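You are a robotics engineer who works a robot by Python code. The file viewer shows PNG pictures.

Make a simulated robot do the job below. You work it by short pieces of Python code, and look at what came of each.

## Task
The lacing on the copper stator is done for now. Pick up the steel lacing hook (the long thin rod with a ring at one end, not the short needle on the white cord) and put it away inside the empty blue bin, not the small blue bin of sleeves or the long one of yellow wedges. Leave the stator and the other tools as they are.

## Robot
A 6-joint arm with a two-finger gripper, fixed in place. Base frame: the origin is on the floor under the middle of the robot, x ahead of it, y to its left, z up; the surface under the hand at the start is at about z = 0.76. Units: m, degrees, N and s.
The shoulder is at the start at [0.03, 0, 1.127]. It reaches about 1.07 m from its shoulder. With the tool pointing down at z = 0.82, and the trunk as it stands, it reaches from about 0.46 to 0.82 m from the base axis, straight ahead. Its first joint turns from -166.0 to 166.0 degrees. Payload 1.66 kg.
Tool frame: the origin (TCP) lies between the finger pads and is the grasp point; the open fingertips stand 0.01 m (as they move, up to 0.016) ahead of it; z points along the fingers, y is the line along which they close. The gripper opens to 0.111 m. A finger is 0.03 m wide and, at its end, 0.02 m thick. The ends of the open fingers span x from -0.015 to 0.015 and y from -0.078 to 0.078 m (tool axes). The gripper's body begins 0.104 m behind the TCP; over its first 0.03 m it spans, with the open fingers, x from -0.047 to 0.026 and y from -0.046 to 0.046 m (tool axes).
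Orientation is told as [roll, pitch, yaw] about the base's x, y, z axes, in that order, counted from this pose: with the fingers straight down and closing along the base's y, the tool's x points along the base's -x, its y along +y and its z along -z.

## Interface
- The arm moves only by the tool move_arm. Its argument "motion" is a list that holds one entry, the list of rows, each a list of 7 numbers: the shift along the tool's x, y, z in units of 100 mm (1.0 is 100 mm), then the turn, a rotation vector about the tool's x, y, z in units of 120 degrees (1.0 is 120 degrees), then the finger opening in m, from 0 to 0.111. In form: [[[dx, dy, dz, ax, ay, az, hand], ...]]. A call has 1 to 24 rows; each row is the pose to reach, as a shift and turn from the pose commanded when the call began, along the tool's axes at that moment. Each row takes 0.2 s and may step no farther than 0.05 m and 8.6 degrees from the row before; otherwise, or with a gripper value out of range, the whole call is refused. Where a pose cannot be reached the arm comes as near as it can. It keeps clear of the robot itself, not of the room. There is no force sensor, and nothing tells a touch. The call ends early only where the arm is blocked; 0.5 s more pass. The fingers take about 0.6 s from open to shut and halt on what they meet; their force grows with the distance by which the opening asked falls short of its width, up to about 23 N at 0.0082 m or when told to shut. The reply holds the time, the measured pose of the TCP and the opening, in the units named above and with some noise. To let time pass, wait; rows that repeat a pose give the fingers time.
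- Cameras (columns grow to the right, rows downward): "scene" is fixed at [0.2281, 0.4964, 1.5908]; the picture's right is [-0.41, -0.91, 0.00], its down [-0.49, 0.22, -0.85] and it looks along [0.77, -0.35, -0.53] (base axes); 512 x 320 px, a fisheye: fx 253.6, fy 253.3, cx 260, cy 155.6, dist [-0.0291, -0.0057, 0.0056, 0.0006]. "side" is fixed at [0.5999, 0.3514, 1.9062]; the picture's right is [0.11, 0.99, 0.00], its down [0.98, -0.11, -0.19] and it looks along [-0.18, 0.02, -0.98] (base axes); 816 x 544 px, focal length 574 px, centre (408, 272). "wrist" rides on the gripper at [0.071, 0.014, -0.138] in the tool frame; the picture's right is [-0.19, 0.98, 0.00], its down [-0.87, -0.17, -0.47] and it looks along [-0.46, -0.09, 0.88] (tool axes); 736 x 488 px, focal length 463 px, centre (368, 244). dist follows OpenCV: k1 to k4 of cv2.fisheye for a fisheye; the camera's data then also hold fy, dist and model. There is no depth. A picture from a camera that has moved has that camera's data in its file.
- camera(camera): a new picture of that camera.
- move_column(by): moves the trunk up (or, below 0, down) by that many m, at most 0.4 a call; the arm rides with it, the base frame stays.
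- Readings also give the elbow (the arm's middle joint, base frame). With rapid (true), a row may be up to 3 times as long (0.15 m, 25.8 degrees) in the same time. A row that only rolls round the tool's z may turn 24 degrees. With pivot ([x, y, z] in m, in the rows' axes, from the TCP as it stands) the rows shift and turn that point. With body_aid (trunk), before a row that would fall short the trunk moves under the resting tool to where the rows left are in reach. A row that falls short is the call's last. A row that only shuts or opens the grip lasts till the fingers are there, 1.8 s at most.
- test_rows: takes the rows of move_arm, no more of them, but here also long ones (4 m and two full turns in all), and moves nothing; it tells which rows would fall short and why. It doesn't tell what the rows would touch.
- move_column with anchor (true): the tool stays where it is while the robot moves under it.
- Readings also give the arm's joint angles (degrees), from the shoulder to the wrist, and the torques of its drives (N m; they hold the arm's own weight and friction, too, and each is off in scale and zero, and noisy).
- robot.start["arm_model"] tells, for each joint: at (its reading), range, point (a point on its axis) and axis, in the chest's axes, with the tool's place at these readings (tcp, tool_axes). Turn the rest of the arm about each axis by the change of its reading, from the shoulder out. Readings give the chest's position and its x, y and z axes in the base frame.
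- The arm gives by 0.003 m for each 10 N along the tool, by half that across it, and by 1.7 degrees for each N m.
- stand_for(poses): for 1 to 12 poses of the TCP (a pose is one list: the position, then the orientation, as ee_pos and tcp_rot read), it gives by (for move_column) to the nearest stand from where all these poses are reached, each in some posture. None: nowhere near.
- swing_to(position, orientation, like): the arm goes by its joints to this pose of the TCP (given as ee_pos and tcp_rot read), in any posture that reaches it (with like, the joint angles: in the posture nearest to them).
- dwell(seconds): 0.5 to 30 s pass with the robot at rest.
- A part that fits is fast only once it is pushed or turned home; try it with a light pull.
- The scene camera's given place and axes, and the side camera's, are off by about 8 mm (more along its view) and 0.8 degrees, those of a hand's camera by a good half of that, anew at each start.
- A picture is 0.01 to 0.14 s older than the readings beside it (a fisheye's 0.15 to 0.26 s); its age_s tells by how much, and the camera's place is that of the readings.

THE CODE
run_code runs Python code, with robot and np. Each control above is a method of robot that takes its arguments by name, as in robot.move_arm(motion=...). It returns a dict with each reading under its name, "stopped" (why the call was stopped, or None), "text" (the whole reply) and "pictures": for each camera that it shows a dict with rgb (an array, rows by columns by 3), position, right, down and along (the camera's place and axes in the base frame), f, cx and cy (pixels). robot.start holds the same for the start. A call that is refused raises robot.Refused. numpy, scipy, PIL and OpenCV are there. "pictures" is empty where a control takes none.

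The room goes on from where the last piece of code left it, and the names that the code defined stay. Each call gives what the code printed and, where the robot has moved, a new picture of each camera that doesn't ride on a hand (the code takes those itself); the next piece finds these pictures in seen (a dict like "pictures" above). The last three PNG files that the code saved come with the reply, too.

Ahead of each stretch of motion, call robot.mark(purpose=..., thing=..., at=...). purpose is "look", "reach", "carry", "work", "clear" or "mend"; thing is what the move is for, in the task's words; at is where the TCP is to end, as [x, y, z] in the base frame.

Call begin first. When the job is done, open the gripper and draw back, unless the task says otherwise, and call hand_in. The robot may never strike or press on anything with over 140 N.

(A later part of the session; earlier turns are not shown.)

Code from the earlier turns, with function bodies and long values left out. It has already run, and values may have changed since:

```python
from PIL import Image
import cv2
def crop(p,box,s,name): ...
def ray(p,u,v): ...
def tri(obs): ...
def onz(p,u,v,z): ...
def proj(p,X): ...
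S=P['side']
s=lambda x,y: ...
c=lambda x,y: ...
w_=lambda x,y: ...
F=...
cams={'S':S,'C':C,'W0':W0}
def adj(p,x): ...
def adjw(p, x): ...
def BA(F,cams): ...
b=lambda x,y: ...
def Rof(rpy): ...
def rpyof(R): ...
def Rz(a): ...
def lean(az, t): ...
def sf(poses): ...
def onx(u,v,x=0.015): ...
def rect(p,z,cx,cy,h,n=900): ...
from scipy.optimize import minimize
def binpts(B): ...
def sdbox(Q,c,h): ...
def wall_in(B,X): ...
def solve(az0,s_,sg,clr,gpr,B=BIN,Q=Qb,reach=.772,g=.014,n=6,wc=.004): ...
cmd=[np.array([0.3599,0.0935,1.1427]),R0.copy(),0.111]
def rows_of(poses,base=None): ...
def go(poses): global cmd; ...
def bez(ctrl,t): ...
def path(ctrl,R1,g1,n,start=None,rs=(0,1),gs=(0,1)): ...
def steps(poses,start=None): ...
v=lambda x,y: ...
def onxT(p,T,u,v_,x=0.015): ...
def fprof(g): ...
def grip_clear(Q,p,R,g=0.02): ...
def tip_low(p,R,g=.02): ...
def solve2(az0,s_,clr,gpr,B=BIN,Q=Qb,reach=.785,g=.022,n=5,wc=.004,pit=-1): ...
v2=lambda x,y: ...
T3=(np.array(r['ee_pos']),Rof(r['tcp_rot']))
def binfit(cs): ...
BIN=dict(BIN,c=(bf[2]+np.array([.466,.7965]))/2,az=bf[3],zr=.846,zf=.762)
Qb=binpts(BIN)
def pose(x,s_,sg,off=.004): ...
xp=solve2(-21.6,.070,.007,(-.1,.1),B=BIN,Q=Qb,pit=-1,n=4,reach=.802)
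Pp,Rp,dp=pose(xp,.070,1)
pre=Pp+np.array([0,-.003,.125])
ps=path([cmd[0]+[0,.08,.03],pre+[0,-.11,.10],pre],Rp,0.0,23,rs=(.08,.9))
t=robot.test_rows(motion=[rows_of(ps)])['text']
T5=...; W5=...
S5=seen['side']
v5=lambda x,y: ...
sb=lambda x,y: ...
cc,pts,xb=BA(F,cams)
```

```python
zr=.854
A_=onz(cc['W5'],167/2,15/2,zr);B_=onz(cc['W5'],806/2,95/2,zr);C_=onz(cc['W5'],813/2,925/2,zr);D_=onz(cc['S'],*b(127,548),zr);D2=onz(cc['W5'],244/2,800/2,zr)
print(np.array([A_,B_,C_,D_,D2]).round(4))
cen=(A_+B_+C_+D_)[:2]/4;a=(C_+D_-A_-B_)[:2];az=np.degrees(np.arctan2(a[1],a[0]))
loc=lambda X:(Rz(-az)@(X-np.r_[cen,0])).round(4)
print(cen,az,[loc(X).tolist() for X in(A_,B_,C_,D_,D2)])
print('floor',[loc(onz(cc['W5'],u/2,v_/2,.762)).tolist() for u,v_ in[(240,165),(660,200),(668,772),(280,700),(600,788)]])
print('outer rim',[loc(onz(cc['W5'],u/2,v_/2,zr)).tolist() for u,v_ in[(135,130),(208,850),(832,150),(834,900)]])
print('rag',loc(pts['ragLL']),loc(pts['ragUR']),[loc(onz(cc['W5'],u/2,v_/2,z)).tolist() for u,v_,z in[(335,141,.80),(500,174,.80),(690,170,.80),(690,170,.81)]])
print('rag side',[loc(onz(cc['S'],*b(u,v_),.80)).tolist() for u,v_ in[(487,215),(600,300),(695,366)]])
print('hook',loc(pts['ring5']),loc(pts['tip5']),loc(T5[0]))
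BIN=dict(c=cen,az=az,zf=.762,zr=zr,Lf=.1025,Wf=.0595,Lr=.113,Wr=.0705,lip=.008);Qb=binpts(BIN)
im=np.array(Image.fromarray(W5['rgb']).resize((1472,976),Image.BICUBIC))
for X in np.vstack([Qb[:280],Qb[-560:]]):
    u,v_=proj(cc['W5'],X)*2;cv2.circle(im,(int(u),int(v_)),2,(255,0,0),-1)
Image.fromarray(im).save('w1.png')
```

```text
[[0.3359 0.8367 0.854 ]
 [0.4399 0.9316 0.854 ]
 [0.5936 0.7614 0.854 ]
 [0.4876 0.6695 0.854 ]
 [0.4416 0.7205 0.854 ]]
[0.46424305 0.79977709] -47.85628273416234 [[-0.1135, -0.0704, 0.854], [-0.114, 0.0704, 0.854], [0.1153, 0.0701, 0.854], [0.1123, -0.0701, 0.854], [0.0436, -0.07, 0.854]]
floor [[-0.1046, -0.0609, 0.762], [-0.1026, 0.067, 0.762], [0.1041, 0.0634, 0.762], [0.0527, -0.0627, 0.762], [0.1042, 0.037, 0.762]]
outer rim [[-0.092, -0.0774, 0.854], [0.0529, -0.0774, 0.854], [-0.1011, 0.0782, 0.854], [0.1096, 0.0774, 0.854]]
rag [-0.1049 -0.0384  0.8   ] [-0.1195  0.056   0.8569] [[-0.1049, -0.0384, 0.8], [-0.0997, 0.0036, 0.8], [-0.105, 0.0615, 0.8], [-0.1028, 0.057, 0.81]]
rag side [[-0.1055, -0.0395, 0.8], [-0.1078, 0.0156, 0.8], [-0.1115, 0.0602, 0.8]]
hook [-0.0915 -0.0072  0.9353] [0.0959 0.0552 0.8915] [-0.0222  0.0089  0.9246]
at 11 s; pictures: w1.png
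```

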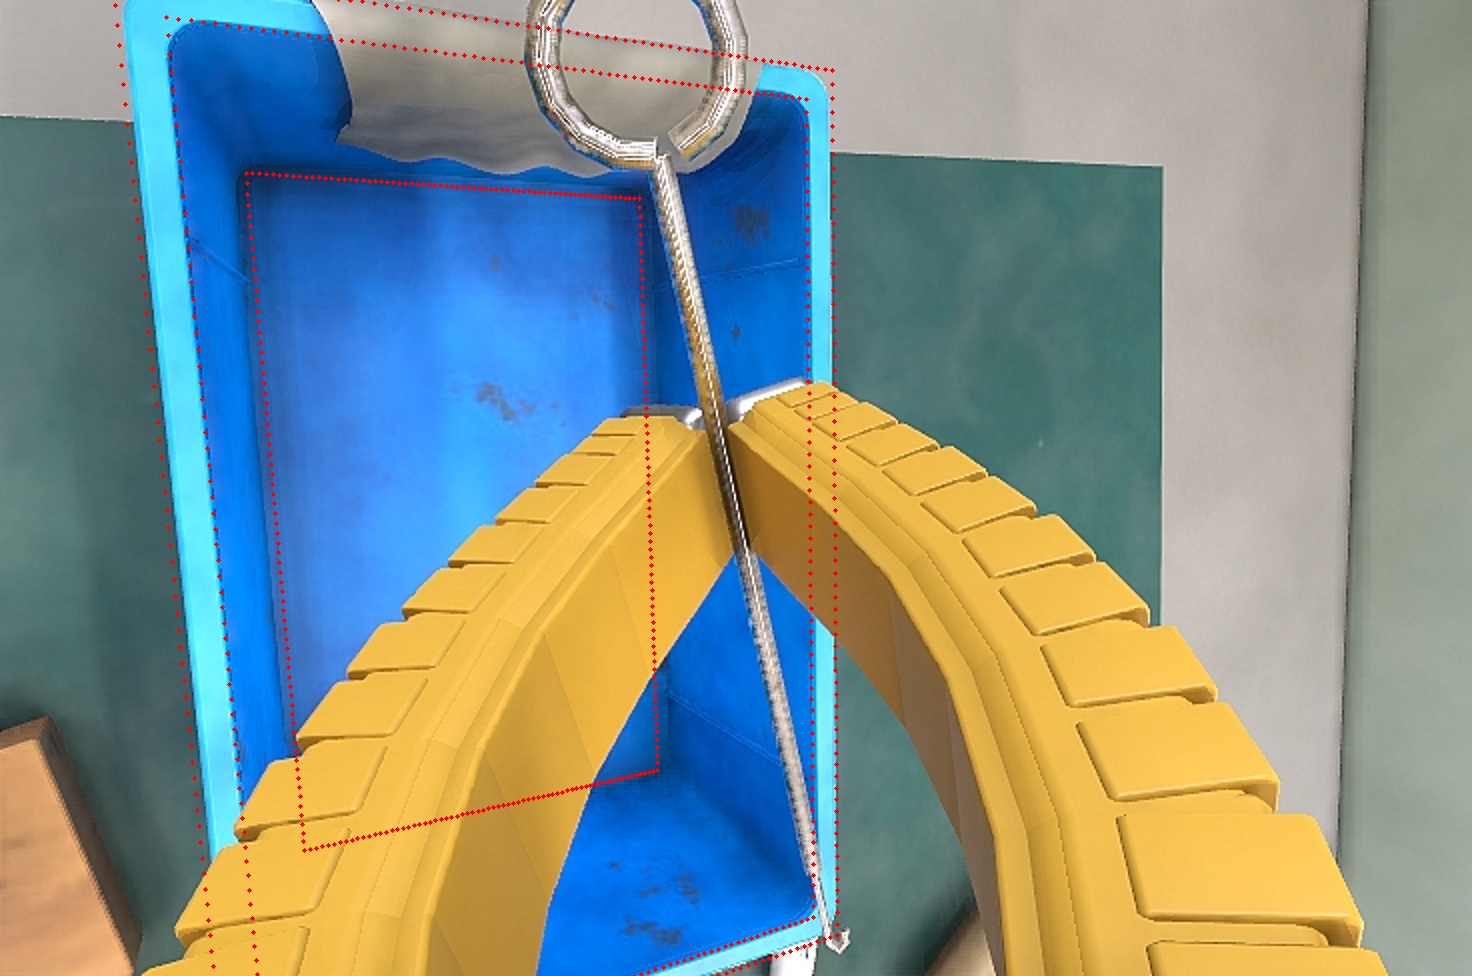

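```python
print([onxT(cc['W5'],T5,a/2,b_/2,.0135)[1:].tolist() for a,b_ in[(605,420),(537,483),(448,565),(347,675),(297,745),(234,835),(176,935)]])
BIN.update(Lf=.1045,Wf=.0625);Qb=binpts(BIN)
hr=np.array([.0714,.002,.005]);ht=np.array([-.131,.005,.006])
Rb=Rz(BIN['az']);Cb=np.r_[BIN['c'],0]
def pose3(x):
    R=Rof([x[3],x[4],x[5]]);tipw=Cb+Rb@x[:3];return tipw-R@ht,R
def solve3(ang,clr,reach,g=.02):
    x0=np.array([.099,.056,.768,29,14,BIN['az']+ang]);sc=np.array([.005,.005,.005,3,3,3])
    def cons(v):
        x=x0+v*sc;p,R=pose3(x);w=p-.25*R[:,2];rl=Rb.T@(p+R@hr-Cb)
        an=np.degrees(np.arctan2(x[1]-rl[1],x[0]-rl[0]))
        return np.r_[grip_clear(Qb,p,R,g)-clr,reach-np.hypot(w[0]-.03,w[1]),.1-x[0],.0575-x[1],x[2]-.7665,(an-ang)/500,rl[0]-.0165+.099]*100
    f=lambda v:(lambda p,R:p[2]*100+.3*(x0+v*sc)[2]*100)(*pose3(x0+v*sc))
    o=minimize(f,np.zeros(6),constraints={'type':'ineq','fun':cons},method='SLSQP')
    x=x0+o.x*sc;p,R=pose3(x)
    print(ang,clr,reach,x.round(4),'tcp',p.round(4),'ring',(Rb.T@(p+R@hr-Cb)).round(4),grip_clear(Qb,p,R,g).round(4),cons(o.x).min().round(3))
    return p,R
for ang in(20,22.5):
    for reach in(.80,.807):
        solve3(ang,.006,reach)
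for wr in(.805,.81,.815):
    R=Rp;u=np.array([np.cos(np.radians(62)),np.sin(np.radians(62)),0])
    wpos=np.array([.03,0,1.025+.07])+u*wr
    p=wpos+.25*R[:,2]
    print(wr,robot.test_rows(motion=[rows_of([(p,R,0)])])['text'][:230])
```

```text
[[-0.0179, 0.0127], [-0.0265, -0.0085], [-0.0354, -0.03], [-0.0418, -0.0523], [-0.0432, -0.0637], [-0.0445, -0.0757], [-0.0444, -0.0866]]
20 0.006 0.8 [  0.0996   0.0575   0.7665  30.2598  17.4361 -28.7737] tcp [0.4614 0.8178 0.8083] ring [-0.082  -0.0086  0.8265] [0.006  0.0128 0.0685] -0.0
20 0.006 0.807 [  0.1      0.0575   0.7665  28.1866  15.8172 -28.2187] tcp [0.4602 0.8171 0.805 ] ring [-0.0825 -0.0109  0.8212] [0.006  0.0147 0.0673] -0.0
22.5 0.006 0.8 [  0.0964   0.0575   0.7665  30.3541  20.5476 -26.2905] tcp [0.4592 0.8142 0.815 ] ring [-0.0789 -0.0151  0.8369] [0.006  0.0157 0.0756] -0.0
22.5 0.006 0.807 [  0.1      0.0575   0.7665  28.0214  18.235  -26.2848] tcp [0.46   0.8124 0.8103] ring [-0.0778 -0.0161  0.8293] [0.006  0.0176 0.0733] -0.0
0.805 every row is in reach
0.81 every row is in reach
0.815 would fall short: row 1 (row 1: joint 2 at its end (1 is at the shoulder); short by 0.006 m and 0.0 degrees; the last pose is in reach with the trunk moved by -0.05 m; with body_aid the robot looks for a place from which the rows
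at 11 s; pictures: scene, side
```

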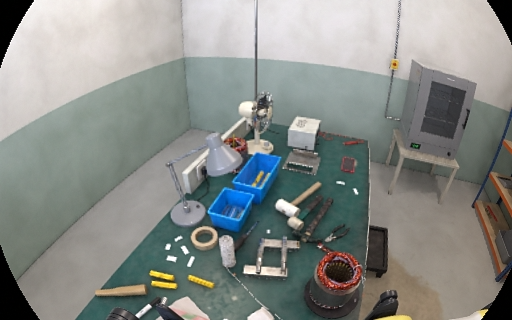

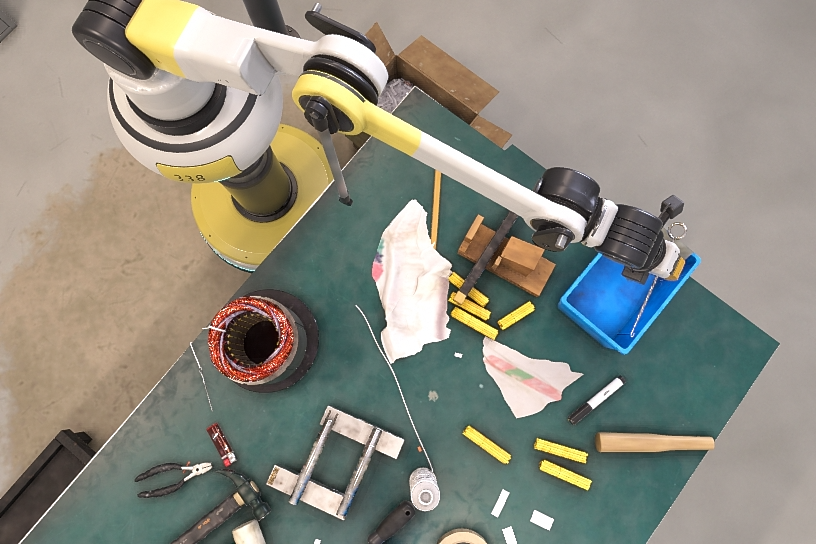

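```python
Pf,Rf=solve3(21,.006,.808)
off=T5[0]-cmd[0];print(off)
DZ=.09
tg=Pf+[0,0,DZ]-off*.8
ps=path([tg],Rf,0.0,3)
t=robot.test_rows(motion=[rows_of(ps)])['text'];print(t,steps(ps))
if t.startswith('every'):
    robot.mark(purpose='carry',thing='steel lacing hook',at=[float(a) for a in Pf])
    r=go(ps)
    W6=robot.camera(camera='wrist')['pictures']['wrist'];T6=(np.array(r['ee_pos']),Rof(r['tcp_rot']))
    Image.fromarray(W6['rgb']).resize((1472,976),Image.BICUBIC).save('w1.png')
    for dz in(0,.04,.08,.085,.09):
        p=T6[0]-[0,0,dz];print(dz,grip_clear(Qb,p,T6[1],.02).round(4),(Rb.T@(p+T6[1]@ht-Cb)).round(4),(Rb.T@(p+T6[1]@hr-Cb)).round(4))
```

```text
21 0.006 0.808 [  0.0996   0.0575   0.7665  27.8571  15.9367 -27.7739] tcp [0.4596 0.8164 0.8053] ring [-0.0822 -0.0123  0.8216] [0.006  0.0153 0.0679] -0.0
[-0.0030661  -0.00006368 -0.00202075]
every row is in reach (np.float64(0.01362621139610102), np.float64(2.0233755253359162))
clock: 12.3
ee_pos: [0.4626, 0.8142, 0.8968]
tcp_rot: [28.0, 15.7, -27.7]
opening: 0.0026
joint angles: [-57.7, 81.5, 0.0, 102.4, 18.0, 63.4, 85.1]
joint torques: [-0.08, -42.15, -0.65, -14.82, 0.34, -0.44, 0.09]
elbow: [0.2266, 0.312, 1.1845]
joints allow a turn about the tool's z of: [80.0, -250.0]
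trunk travel left (down, up): [-0.125, 0.465]
chest position: [-0.0001, -0.0, 1.1287]
chest axes: [[1.0, 0.0, 0.0001], [0.0, 1.0, 0.0001], [-0.0001, -0.0001, 1.0]]
0 [0.0475 0.0992 0.1587] [0.1034 0.0584 0.8585] [-0.0786 -0.0117  0.9128]
0.04 [0.0265 0.0602 0.1189] [0.1034 0.0584 0.8185] [-0.0786 -0.0117  0.8728]
0.08 [0.0097 0.0245 0.0791] [0.1034 0.0584 0.7785] [-0.0786 -0.0117  0.8328]
0.085 [0.0081 0.0207 0.0742] [0.1034 0.0584 0.7735] [-0.0786 -0.0117  0.8278]
0.09 [0.0068 0.0168 0.0692] [0.1034 0.0584 0.7685] [-0.0786 -0.0117  0.8228]
at 12 s; pictures: scene, side, w1.png
```

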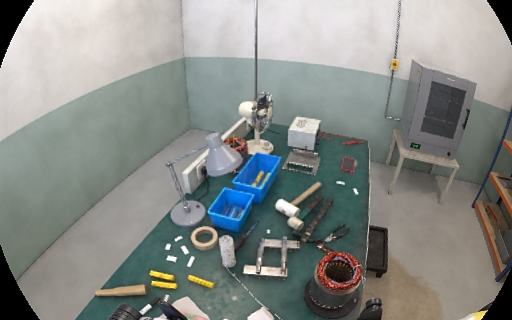

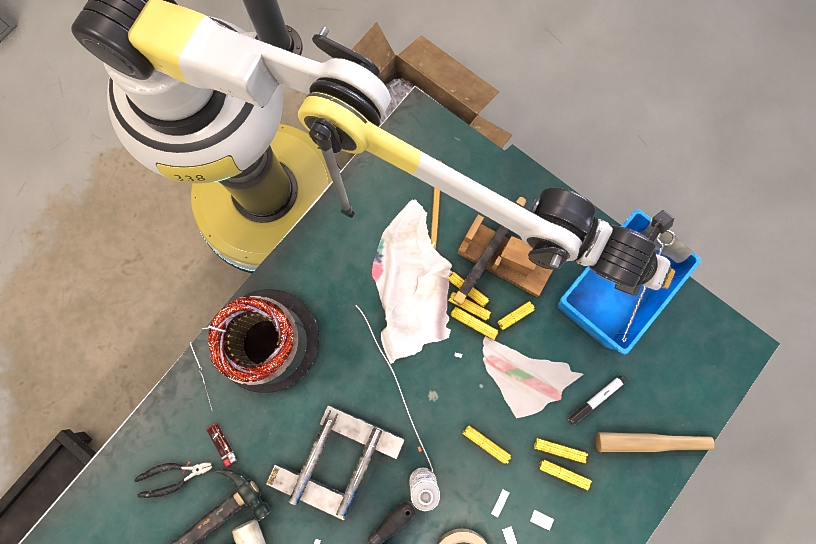

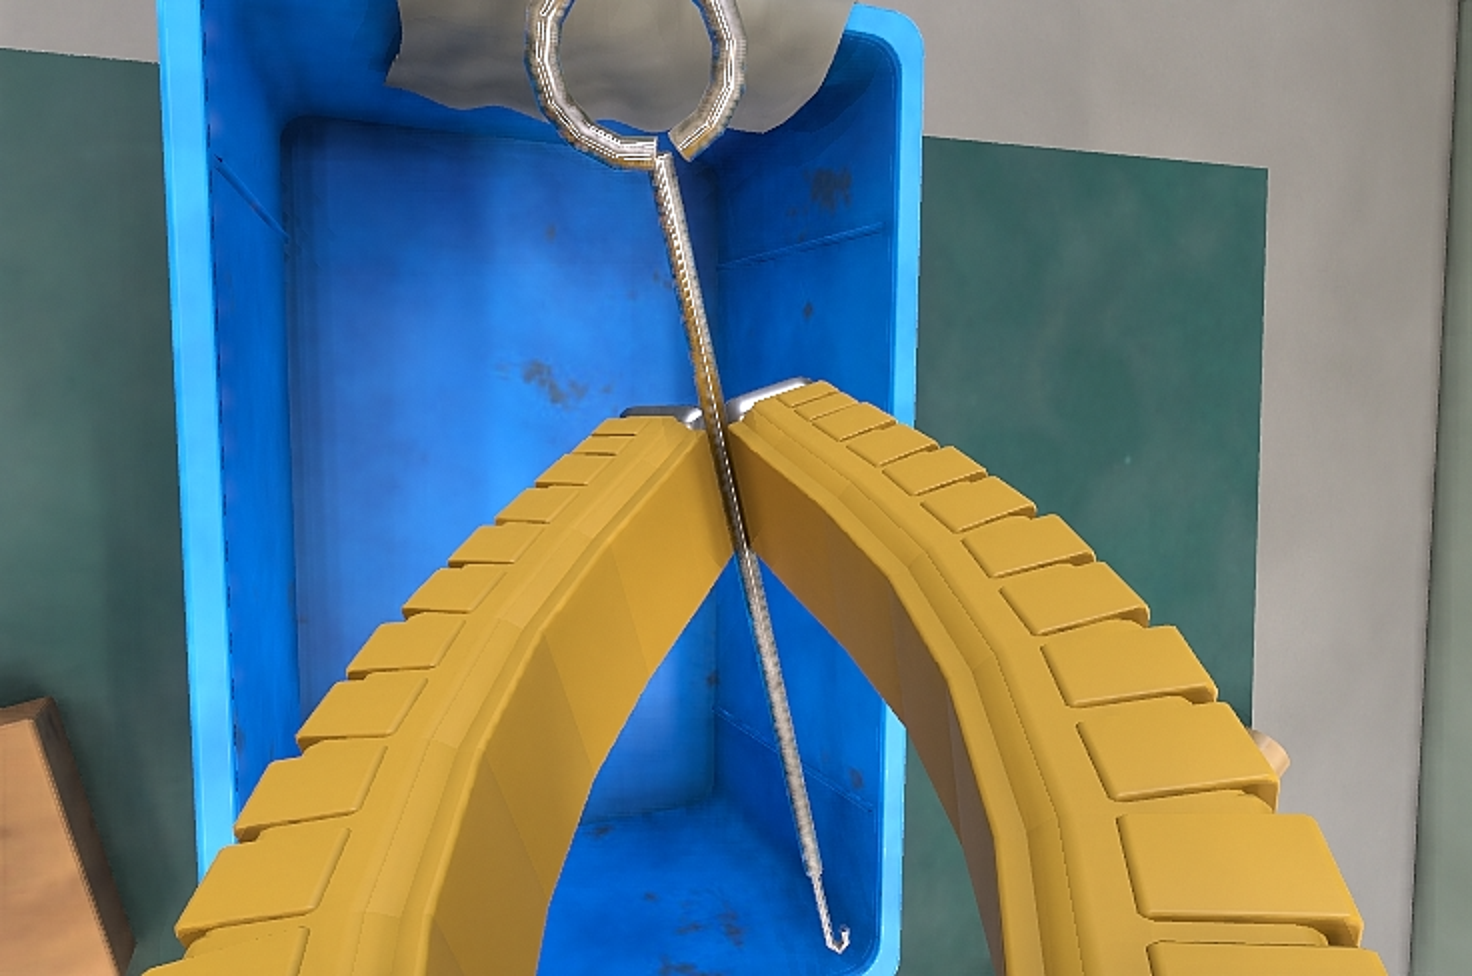

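```python
e2=np.array([0.2075,0.0095,1.4577])
X=tri([(cc['C'],484,265),(cc['S'],76,135)]);print(X,np.linalg.norm(X[0]-e2))
e=np.array(r['elbow'])
for z in(.9,.95,1.0,1.05,1.1,1.15,1.2):
    q=onz(cc['S'],348,212,z);u=np.array([np.cos(np.radians(57.7)),np.sin(np.radians(57.7)),0]);n_=np.array([-u[1],u[0],0])
    print(z,q.round(3),'len',np.linalg.norm(q-e).round(3),'side',((q-e)@n_).round(3))
u2=np.array([-np.sin(np.radians(3)),np.cos(np.radians(3)),0]);print('side at 2 s',(X[0]-e2)@u2)
crop(seen['side'],(280,20,720,340),3,'c1.png')
```

```text
(array([ 0.1916, -0.0843,  1.1451]), [np.float64(0.0193), np.float64(0.0193)]) 0.3267568055909471
0.9 [0.29  0.285 0.9  ] len 0.293 side -0.068
0.95 [0.305 0.288 0.95 ] len 0.248 side -0.079
1.0 [0.32  0.291 1.   ] len 0.208 side -0.09
1.05 [0.336 0.294 1.05 ] len 0.174 side -0.102
1.1 [0.351 0.297 1.1  ] len 0.151 side -0.113
1.15 [0.366 0.301 1.15 ] len 0.144 side -0.124
1.2 [0.382 0.304 1.2  ] len 0.156 side -0.135
side at 2 s -0.09283930865571621
at 12 s; pictures: c1.png
```

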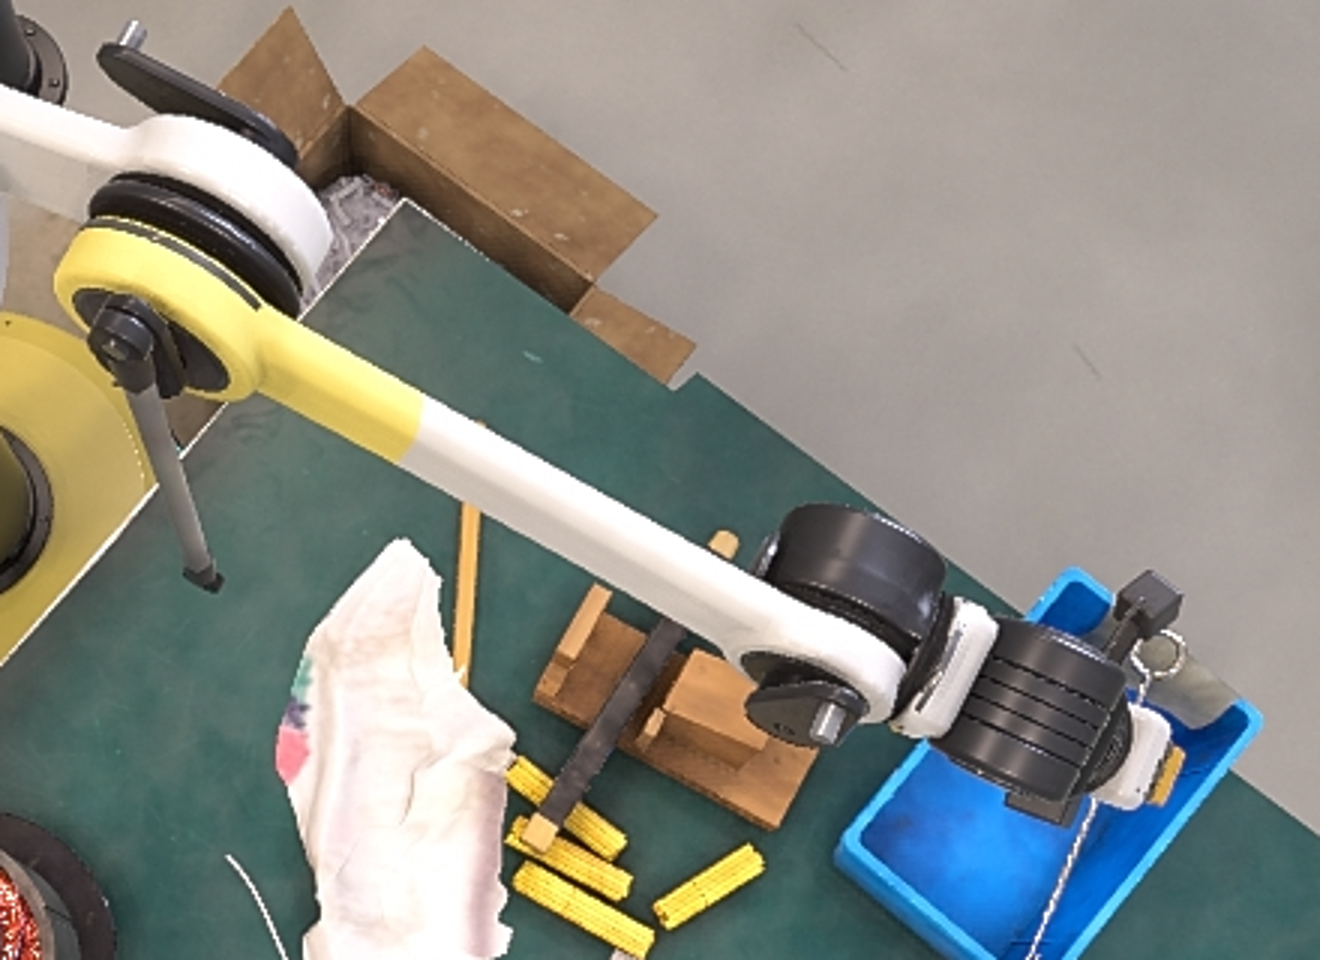

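```python
robot.mark(purpose='carry',thing='steel lacing hook',at=[float(a) for a in Pf])
r=robot.move_column(by=-.075);print(r['text'])
cmd[0]=cmd[0]+[0,0,-.075]
W7=robot.camera(camera='wrist')['pictures']['wrist'];T7=(np.array(r['ee_pos']),Rof(r['tcp_rot']))
im=np.array(Image.fromarray(W7['rgb']).resize((1472,976),Image.BICUBIC))
c7=adjw(W7,xb[12:18])
for X in np.vstack([Qb[:280:2],Qb[-560::2]]):
    u,v_=proj(c7,X)*2
    if abs(u)<3000 and abs(v_)<3000:cv2.circle(im,(int(u),int(v_)),2,(255,0,0),-1)
Image.fromarray(im).save('w1.png')
print(cmd[0],grip_clear(Qb,T7[0],T7[1],.02).round(4),(Rb.T@(T7[0]+T7[1]@ht-Cb)).round(4),(Rb.T@(T7[0]+T7[1]@hr-Cb)).round(4))
```

```text
clock: 13.7
ee_pos: [0.4633, 0.8143, 0.8221]
tcp_rot: [28.0, 15.6, -27.7]
opening: 0.0026
joint angles: [-57.8, 81.4, 0.0, 102.3, 18.0, 63.3, 85.1]
joint torques: [-0.18, -41.75, -0.64, -14.29, 0.54, -0.45, 0.07]
elbow: [0.227, 0.3131, 1.1082]
trunk travel left (down, up): [-0.05, 0.54]
chest position: [0.0001, 0.0006, 1.0521]
chest axes: [[1.0, 0.0, -0.0001], [0.0, 1.0, -0.0001], [0.0001, 0.0001, 1.0]]
[0.46208276 0.81646416 0.82194018] [0.0125 0.0291 0.0844] [0.1038 0.059  0.784 ] [-0.0783 -0.0111  0.838 ]
at 14 s; pictures: scene, side, w1.png
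```

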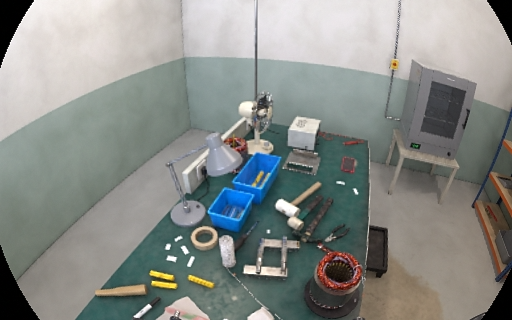

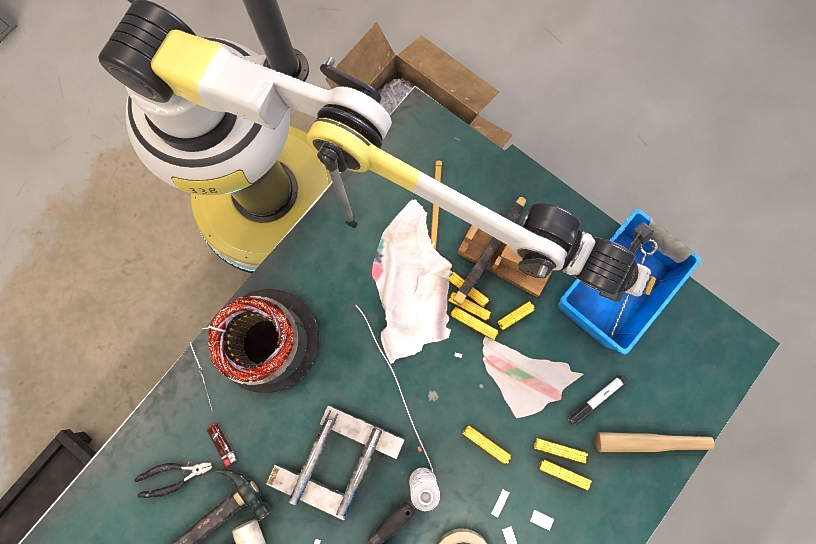

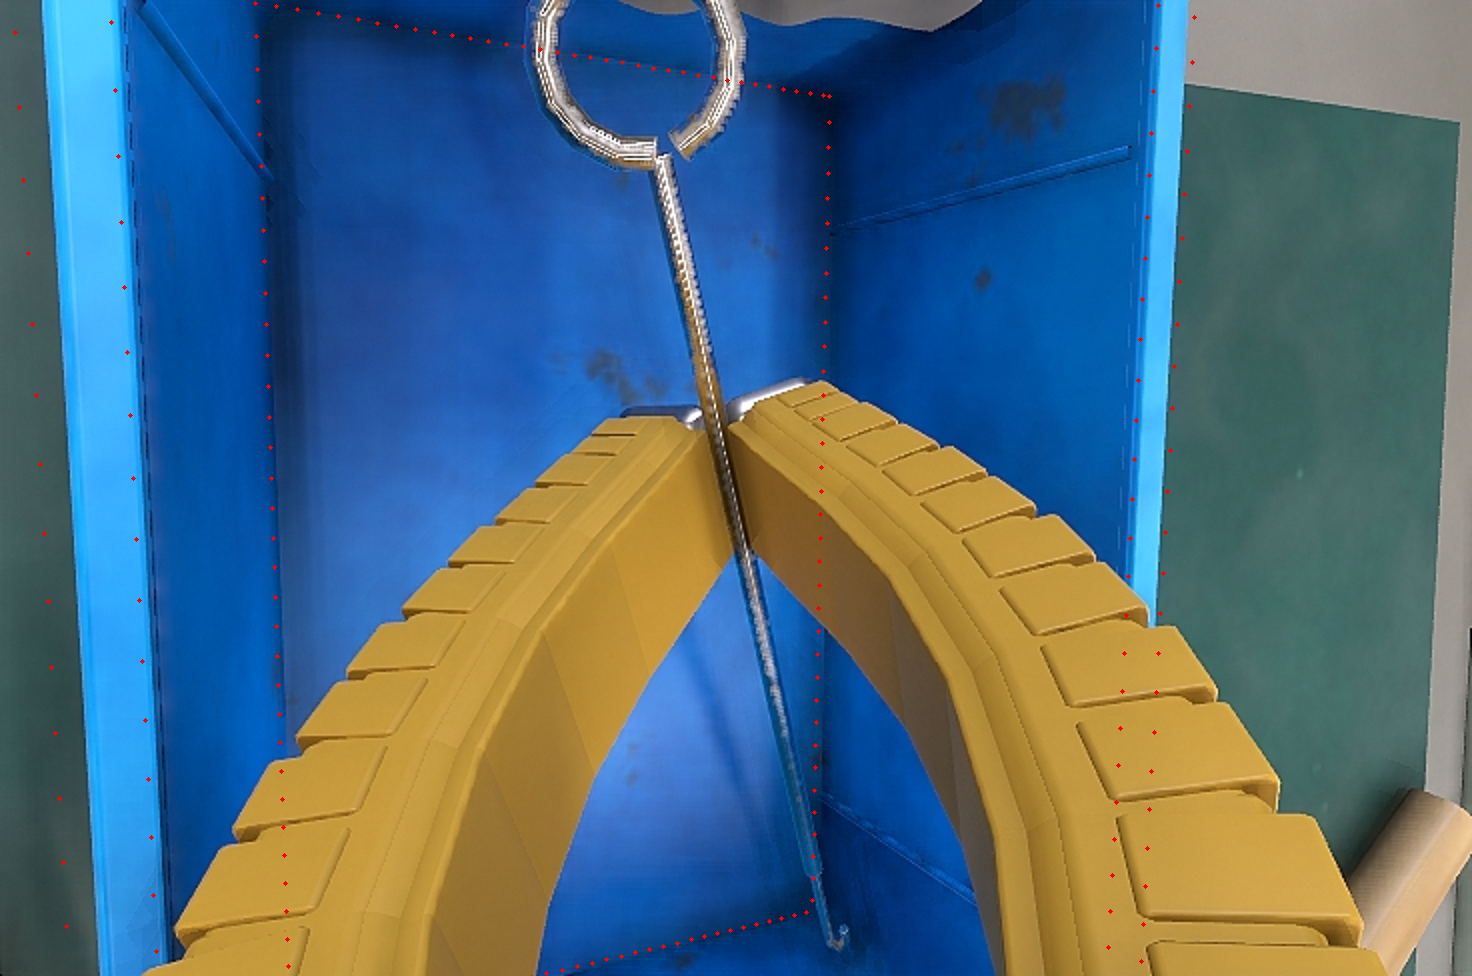

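```python
tg=cmd[0]+(Pf-T7[0])*np.array([.85,.85,1.0])
ps=path([tg],Rf,0.0,3)
t=robot.test_rows(motion=[rows_of(ps)])['text'];print(t,tg)
if t.startswith('every'):
    robot.mark(purpose='carry',thing='steel lacing hook',at=[float(a) for a in Pf])
    r=go(ps)
    T8=(np.array(r['ee_pos']),Rof(r['tcp_rot']))
    tl=Rb.T@(T8[0]+T8[1]@ht-Cb)
    print(grip_clear(Qb,T8[0],T8[1],.02).round(4),tl.round(4),(Rb.T@(T8[0]+T8[1]@hr-Cb)).round(4))
    W8=robot.camera(camera='wrist')['pictures']['wrist']
    Image.fromarray(W8['rgb']).resize((1472,976),Image.BICUBIC).save('w0.png')
    if tl[2]<.771 and r['stopped'] is None:
        robot.mark(purpose='clear',thing='steel lacing hook',at=[float(a) for a in T8[0]])
        r=go([(cmd[0],Rf,g) for g in(.008,.014,.022)])
        W9=robot.camera(camera='wrist')['pictures']['wrist']
        Image.fromarray(W9['rgb']).resize((1472,976),Image.BICUBIC).save('w1.png')
```

```text
every row is in reach [0.45896316 0.8182604  0.80516376]
clock: 14.6
ee_pos: [0.4598, 0.8175, 0.8062]
tcp_rot: [28.0, 15.6, -27.7]
opening: 0.0026
joint angles: [-58.0, 82.9, 0.0, 103.5, 17.9, 63.3, 85.4]
joint torques: [1.04, -41.92, -0.87, -14.3, 0.4, -0.44, 0.07]
elbow: [0.2234, 0.3142, 1.097]
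joints allow a turn about the tool's z of: [80.0, -250.0]
trunk travel left (down, up): [-0.05, 0.54]
chest position: [-0.0, 0.0005, 1.052]
chest axes: [[1.0, 0.0, 0.0], [0.0, 1.0, 0.0], [0.0, 0.0, 1.0]]
[0.0066 0.0165 0.0686] [0.0991 0.0586 0.7681] [-0.083  -0.0116  0.8221]
clock: 16.0
ee_pos: [0.4602, 0.8174, 0.8061]
tcp_rot: [28.0, 15.6, -27.7]
opening: 0.0224
joint angles: [-58.0, 82.9, 0.0, 103.4, 17.8, 63.3, 85.4]
joint torques: [-0.03, -41.82, -0.57, -14.65, 0.4, -0.45, 0.05]
elbow: [0.2234, 0.3142, 1.097]
joints allow a turn about the tool's z of: [80.0, -250.0]
trunk travel left (down, up): [-0.05, 0.54]
chest position: [-0.0, 0.0005, 1.052]
chest axes: [[1.0, 0.0, 0.0], [0.0, 1.0, 0.0], [0.0, 0.0, 1.0]]
at 16 s; pictures: scene, side, w0.png, w1.png
```

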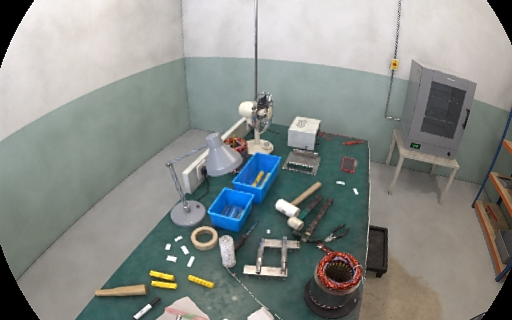

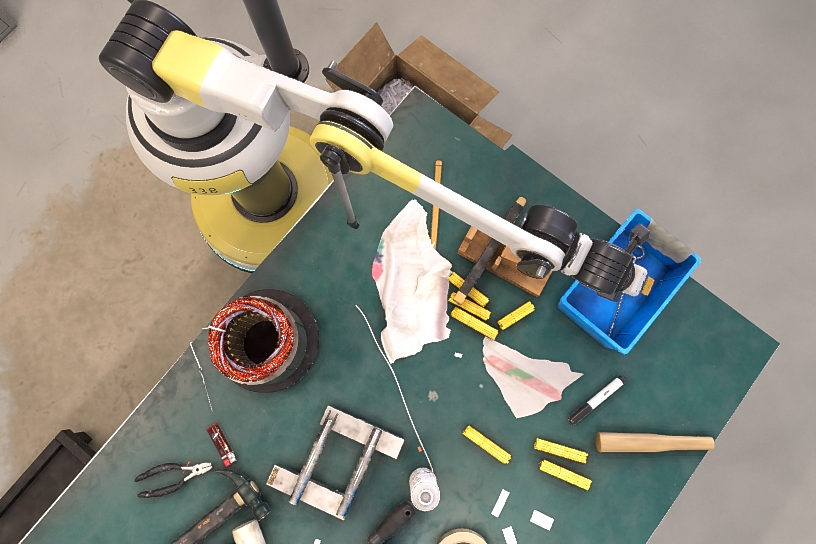

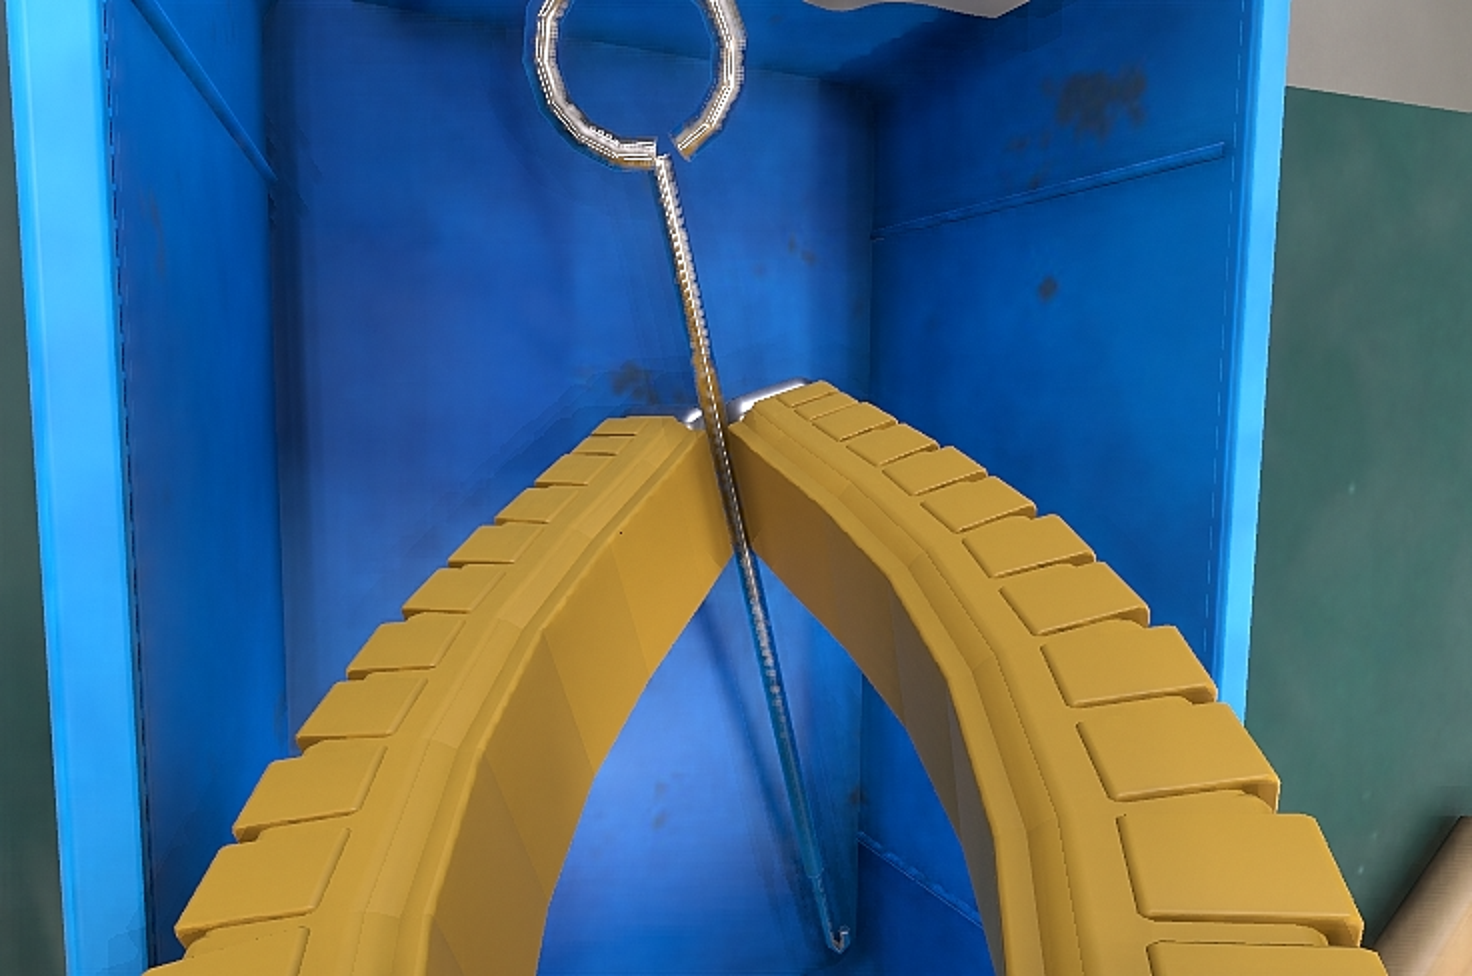

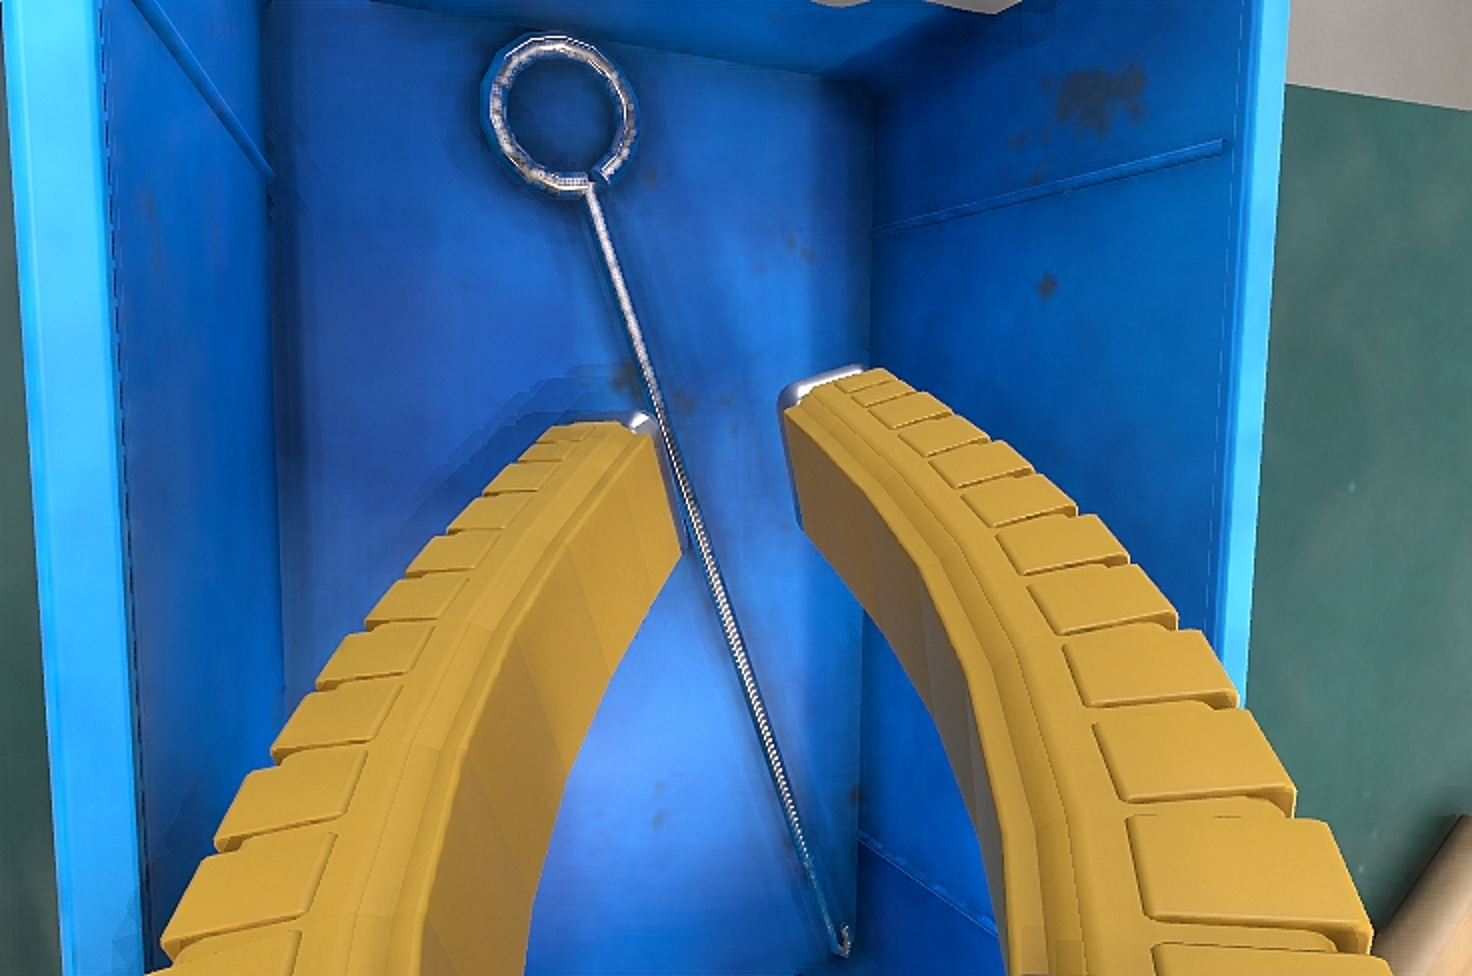

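```python
u=np.array([np.cos(np.radians(62)),np.sin(np.radians(62)),0])
p0=cmd[0].copy();end=p0+[0,0,.19]-u*.11
ps=path([p0+[0,0,.10]-u*.02,end],Rf,.111,8,gs=(.42,.95))
print(steps(ps))
cl=[grip_clear(Qb,p,R,g).min() for p,R,g in ps];print(np.round(cl,3),[round(p[2],3) for p in ps])
t=robot.test_rows(motion=[rows_of(ps)])['text'];print(t)
if t.startswith('every') and min(cl)>.005:
    robot.mark(purpose='clear',thing='steel lacing hook',at=[float(a) for a in end])
    r=go(ps)
    W10=robot.camera(camera='wrist')['pictures']['wrist']
    Image.fromarray(W10['rgb']).save('w1.png')
    Sn=robot.camera(camera='side')['pictures']['side']
    Image.fromarray(cv2.absdiff(Sn['rgb'],S['rgb'])).save('c1.png')
```

```text
(np.float64(0.03859128589711769), np.float64(2.0889279611394498e-15))
[0.008 0.013 0.023 0.028 0.049 0.079 0.1   0.112] [0.022, 0.022, 0.022, 0.035, 0.065, 0.09, 0.11, 0.111]
every row is in reach
clock: 18.2
ee_pos: [0.4069, 0.7198, 0.9967]
tcp_rot: [27.9, 15.8, -27.8]
opening: 0.1107
joint angles: [-57.5, 45.8, 0.0, 107.5, 18.1, 63.5, 84.9]
joint torques: [0.24, -33.04, -0.41, -14.77, 0.43, -0.42, 0.04]
elbow: [0.1742, 0.2257, 1.3142]
joints allow a turn about the tool's z of: [80.0, -250.0]
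trunk travel left (down, up): [-0.05, 0.54]
chest position: [-0.0001, 0.0004, 1.052]
chest axes: [[1.0, 0.0, 0.0], [0.0, 1.0, 0.0001], [0.0, -0.0001, 1.0]]
at 18 s; pictures: scene, side, w1.png, c1.png
```

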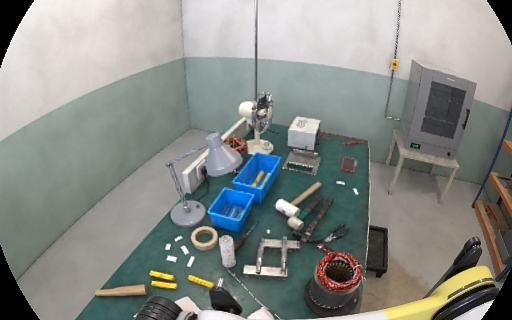

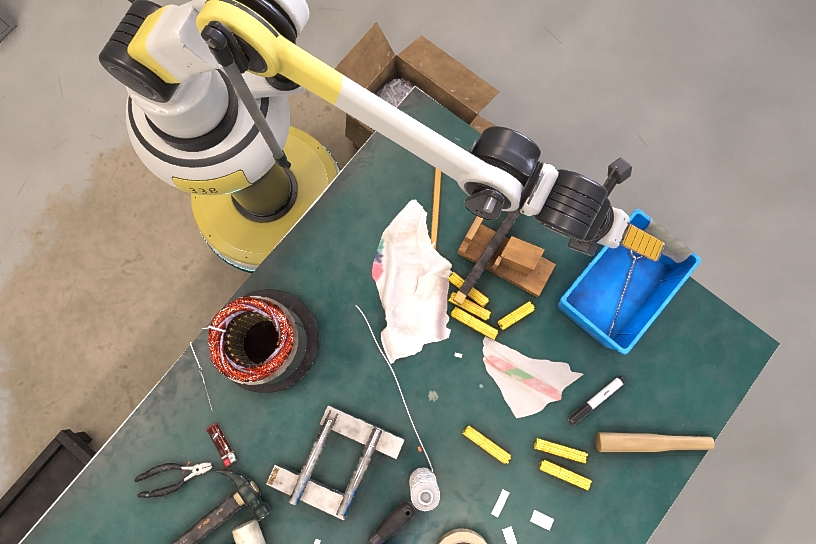

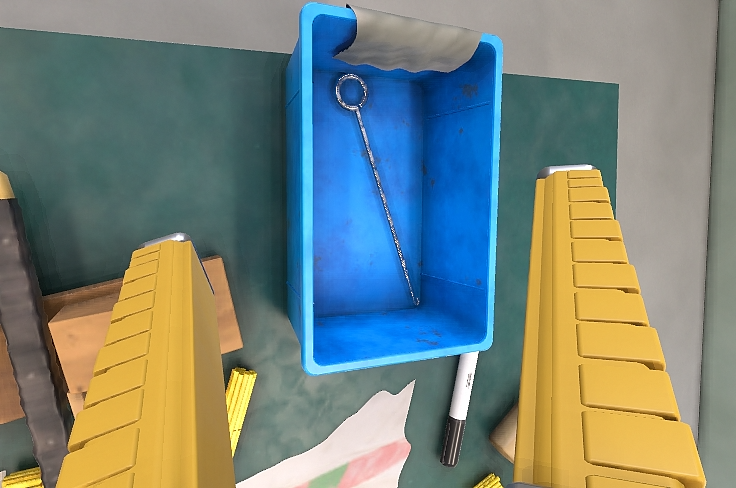

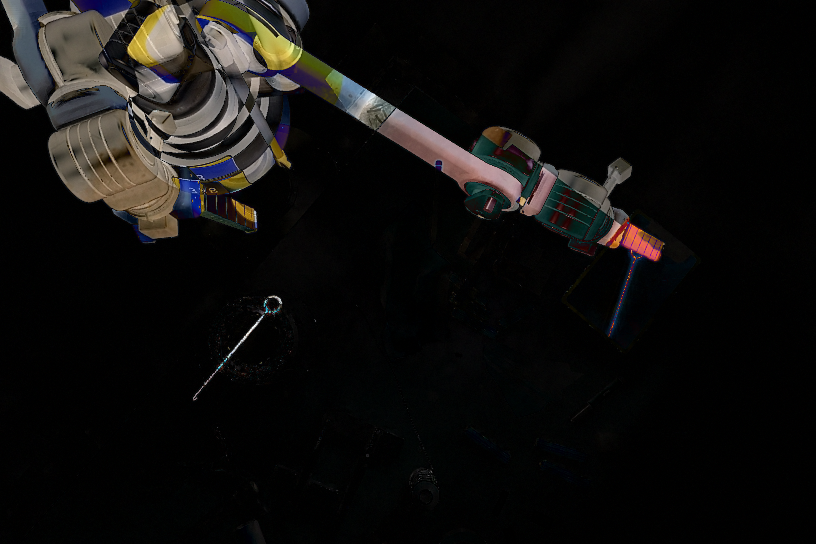

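Request:
hand_in()

```text
Handed in.
```

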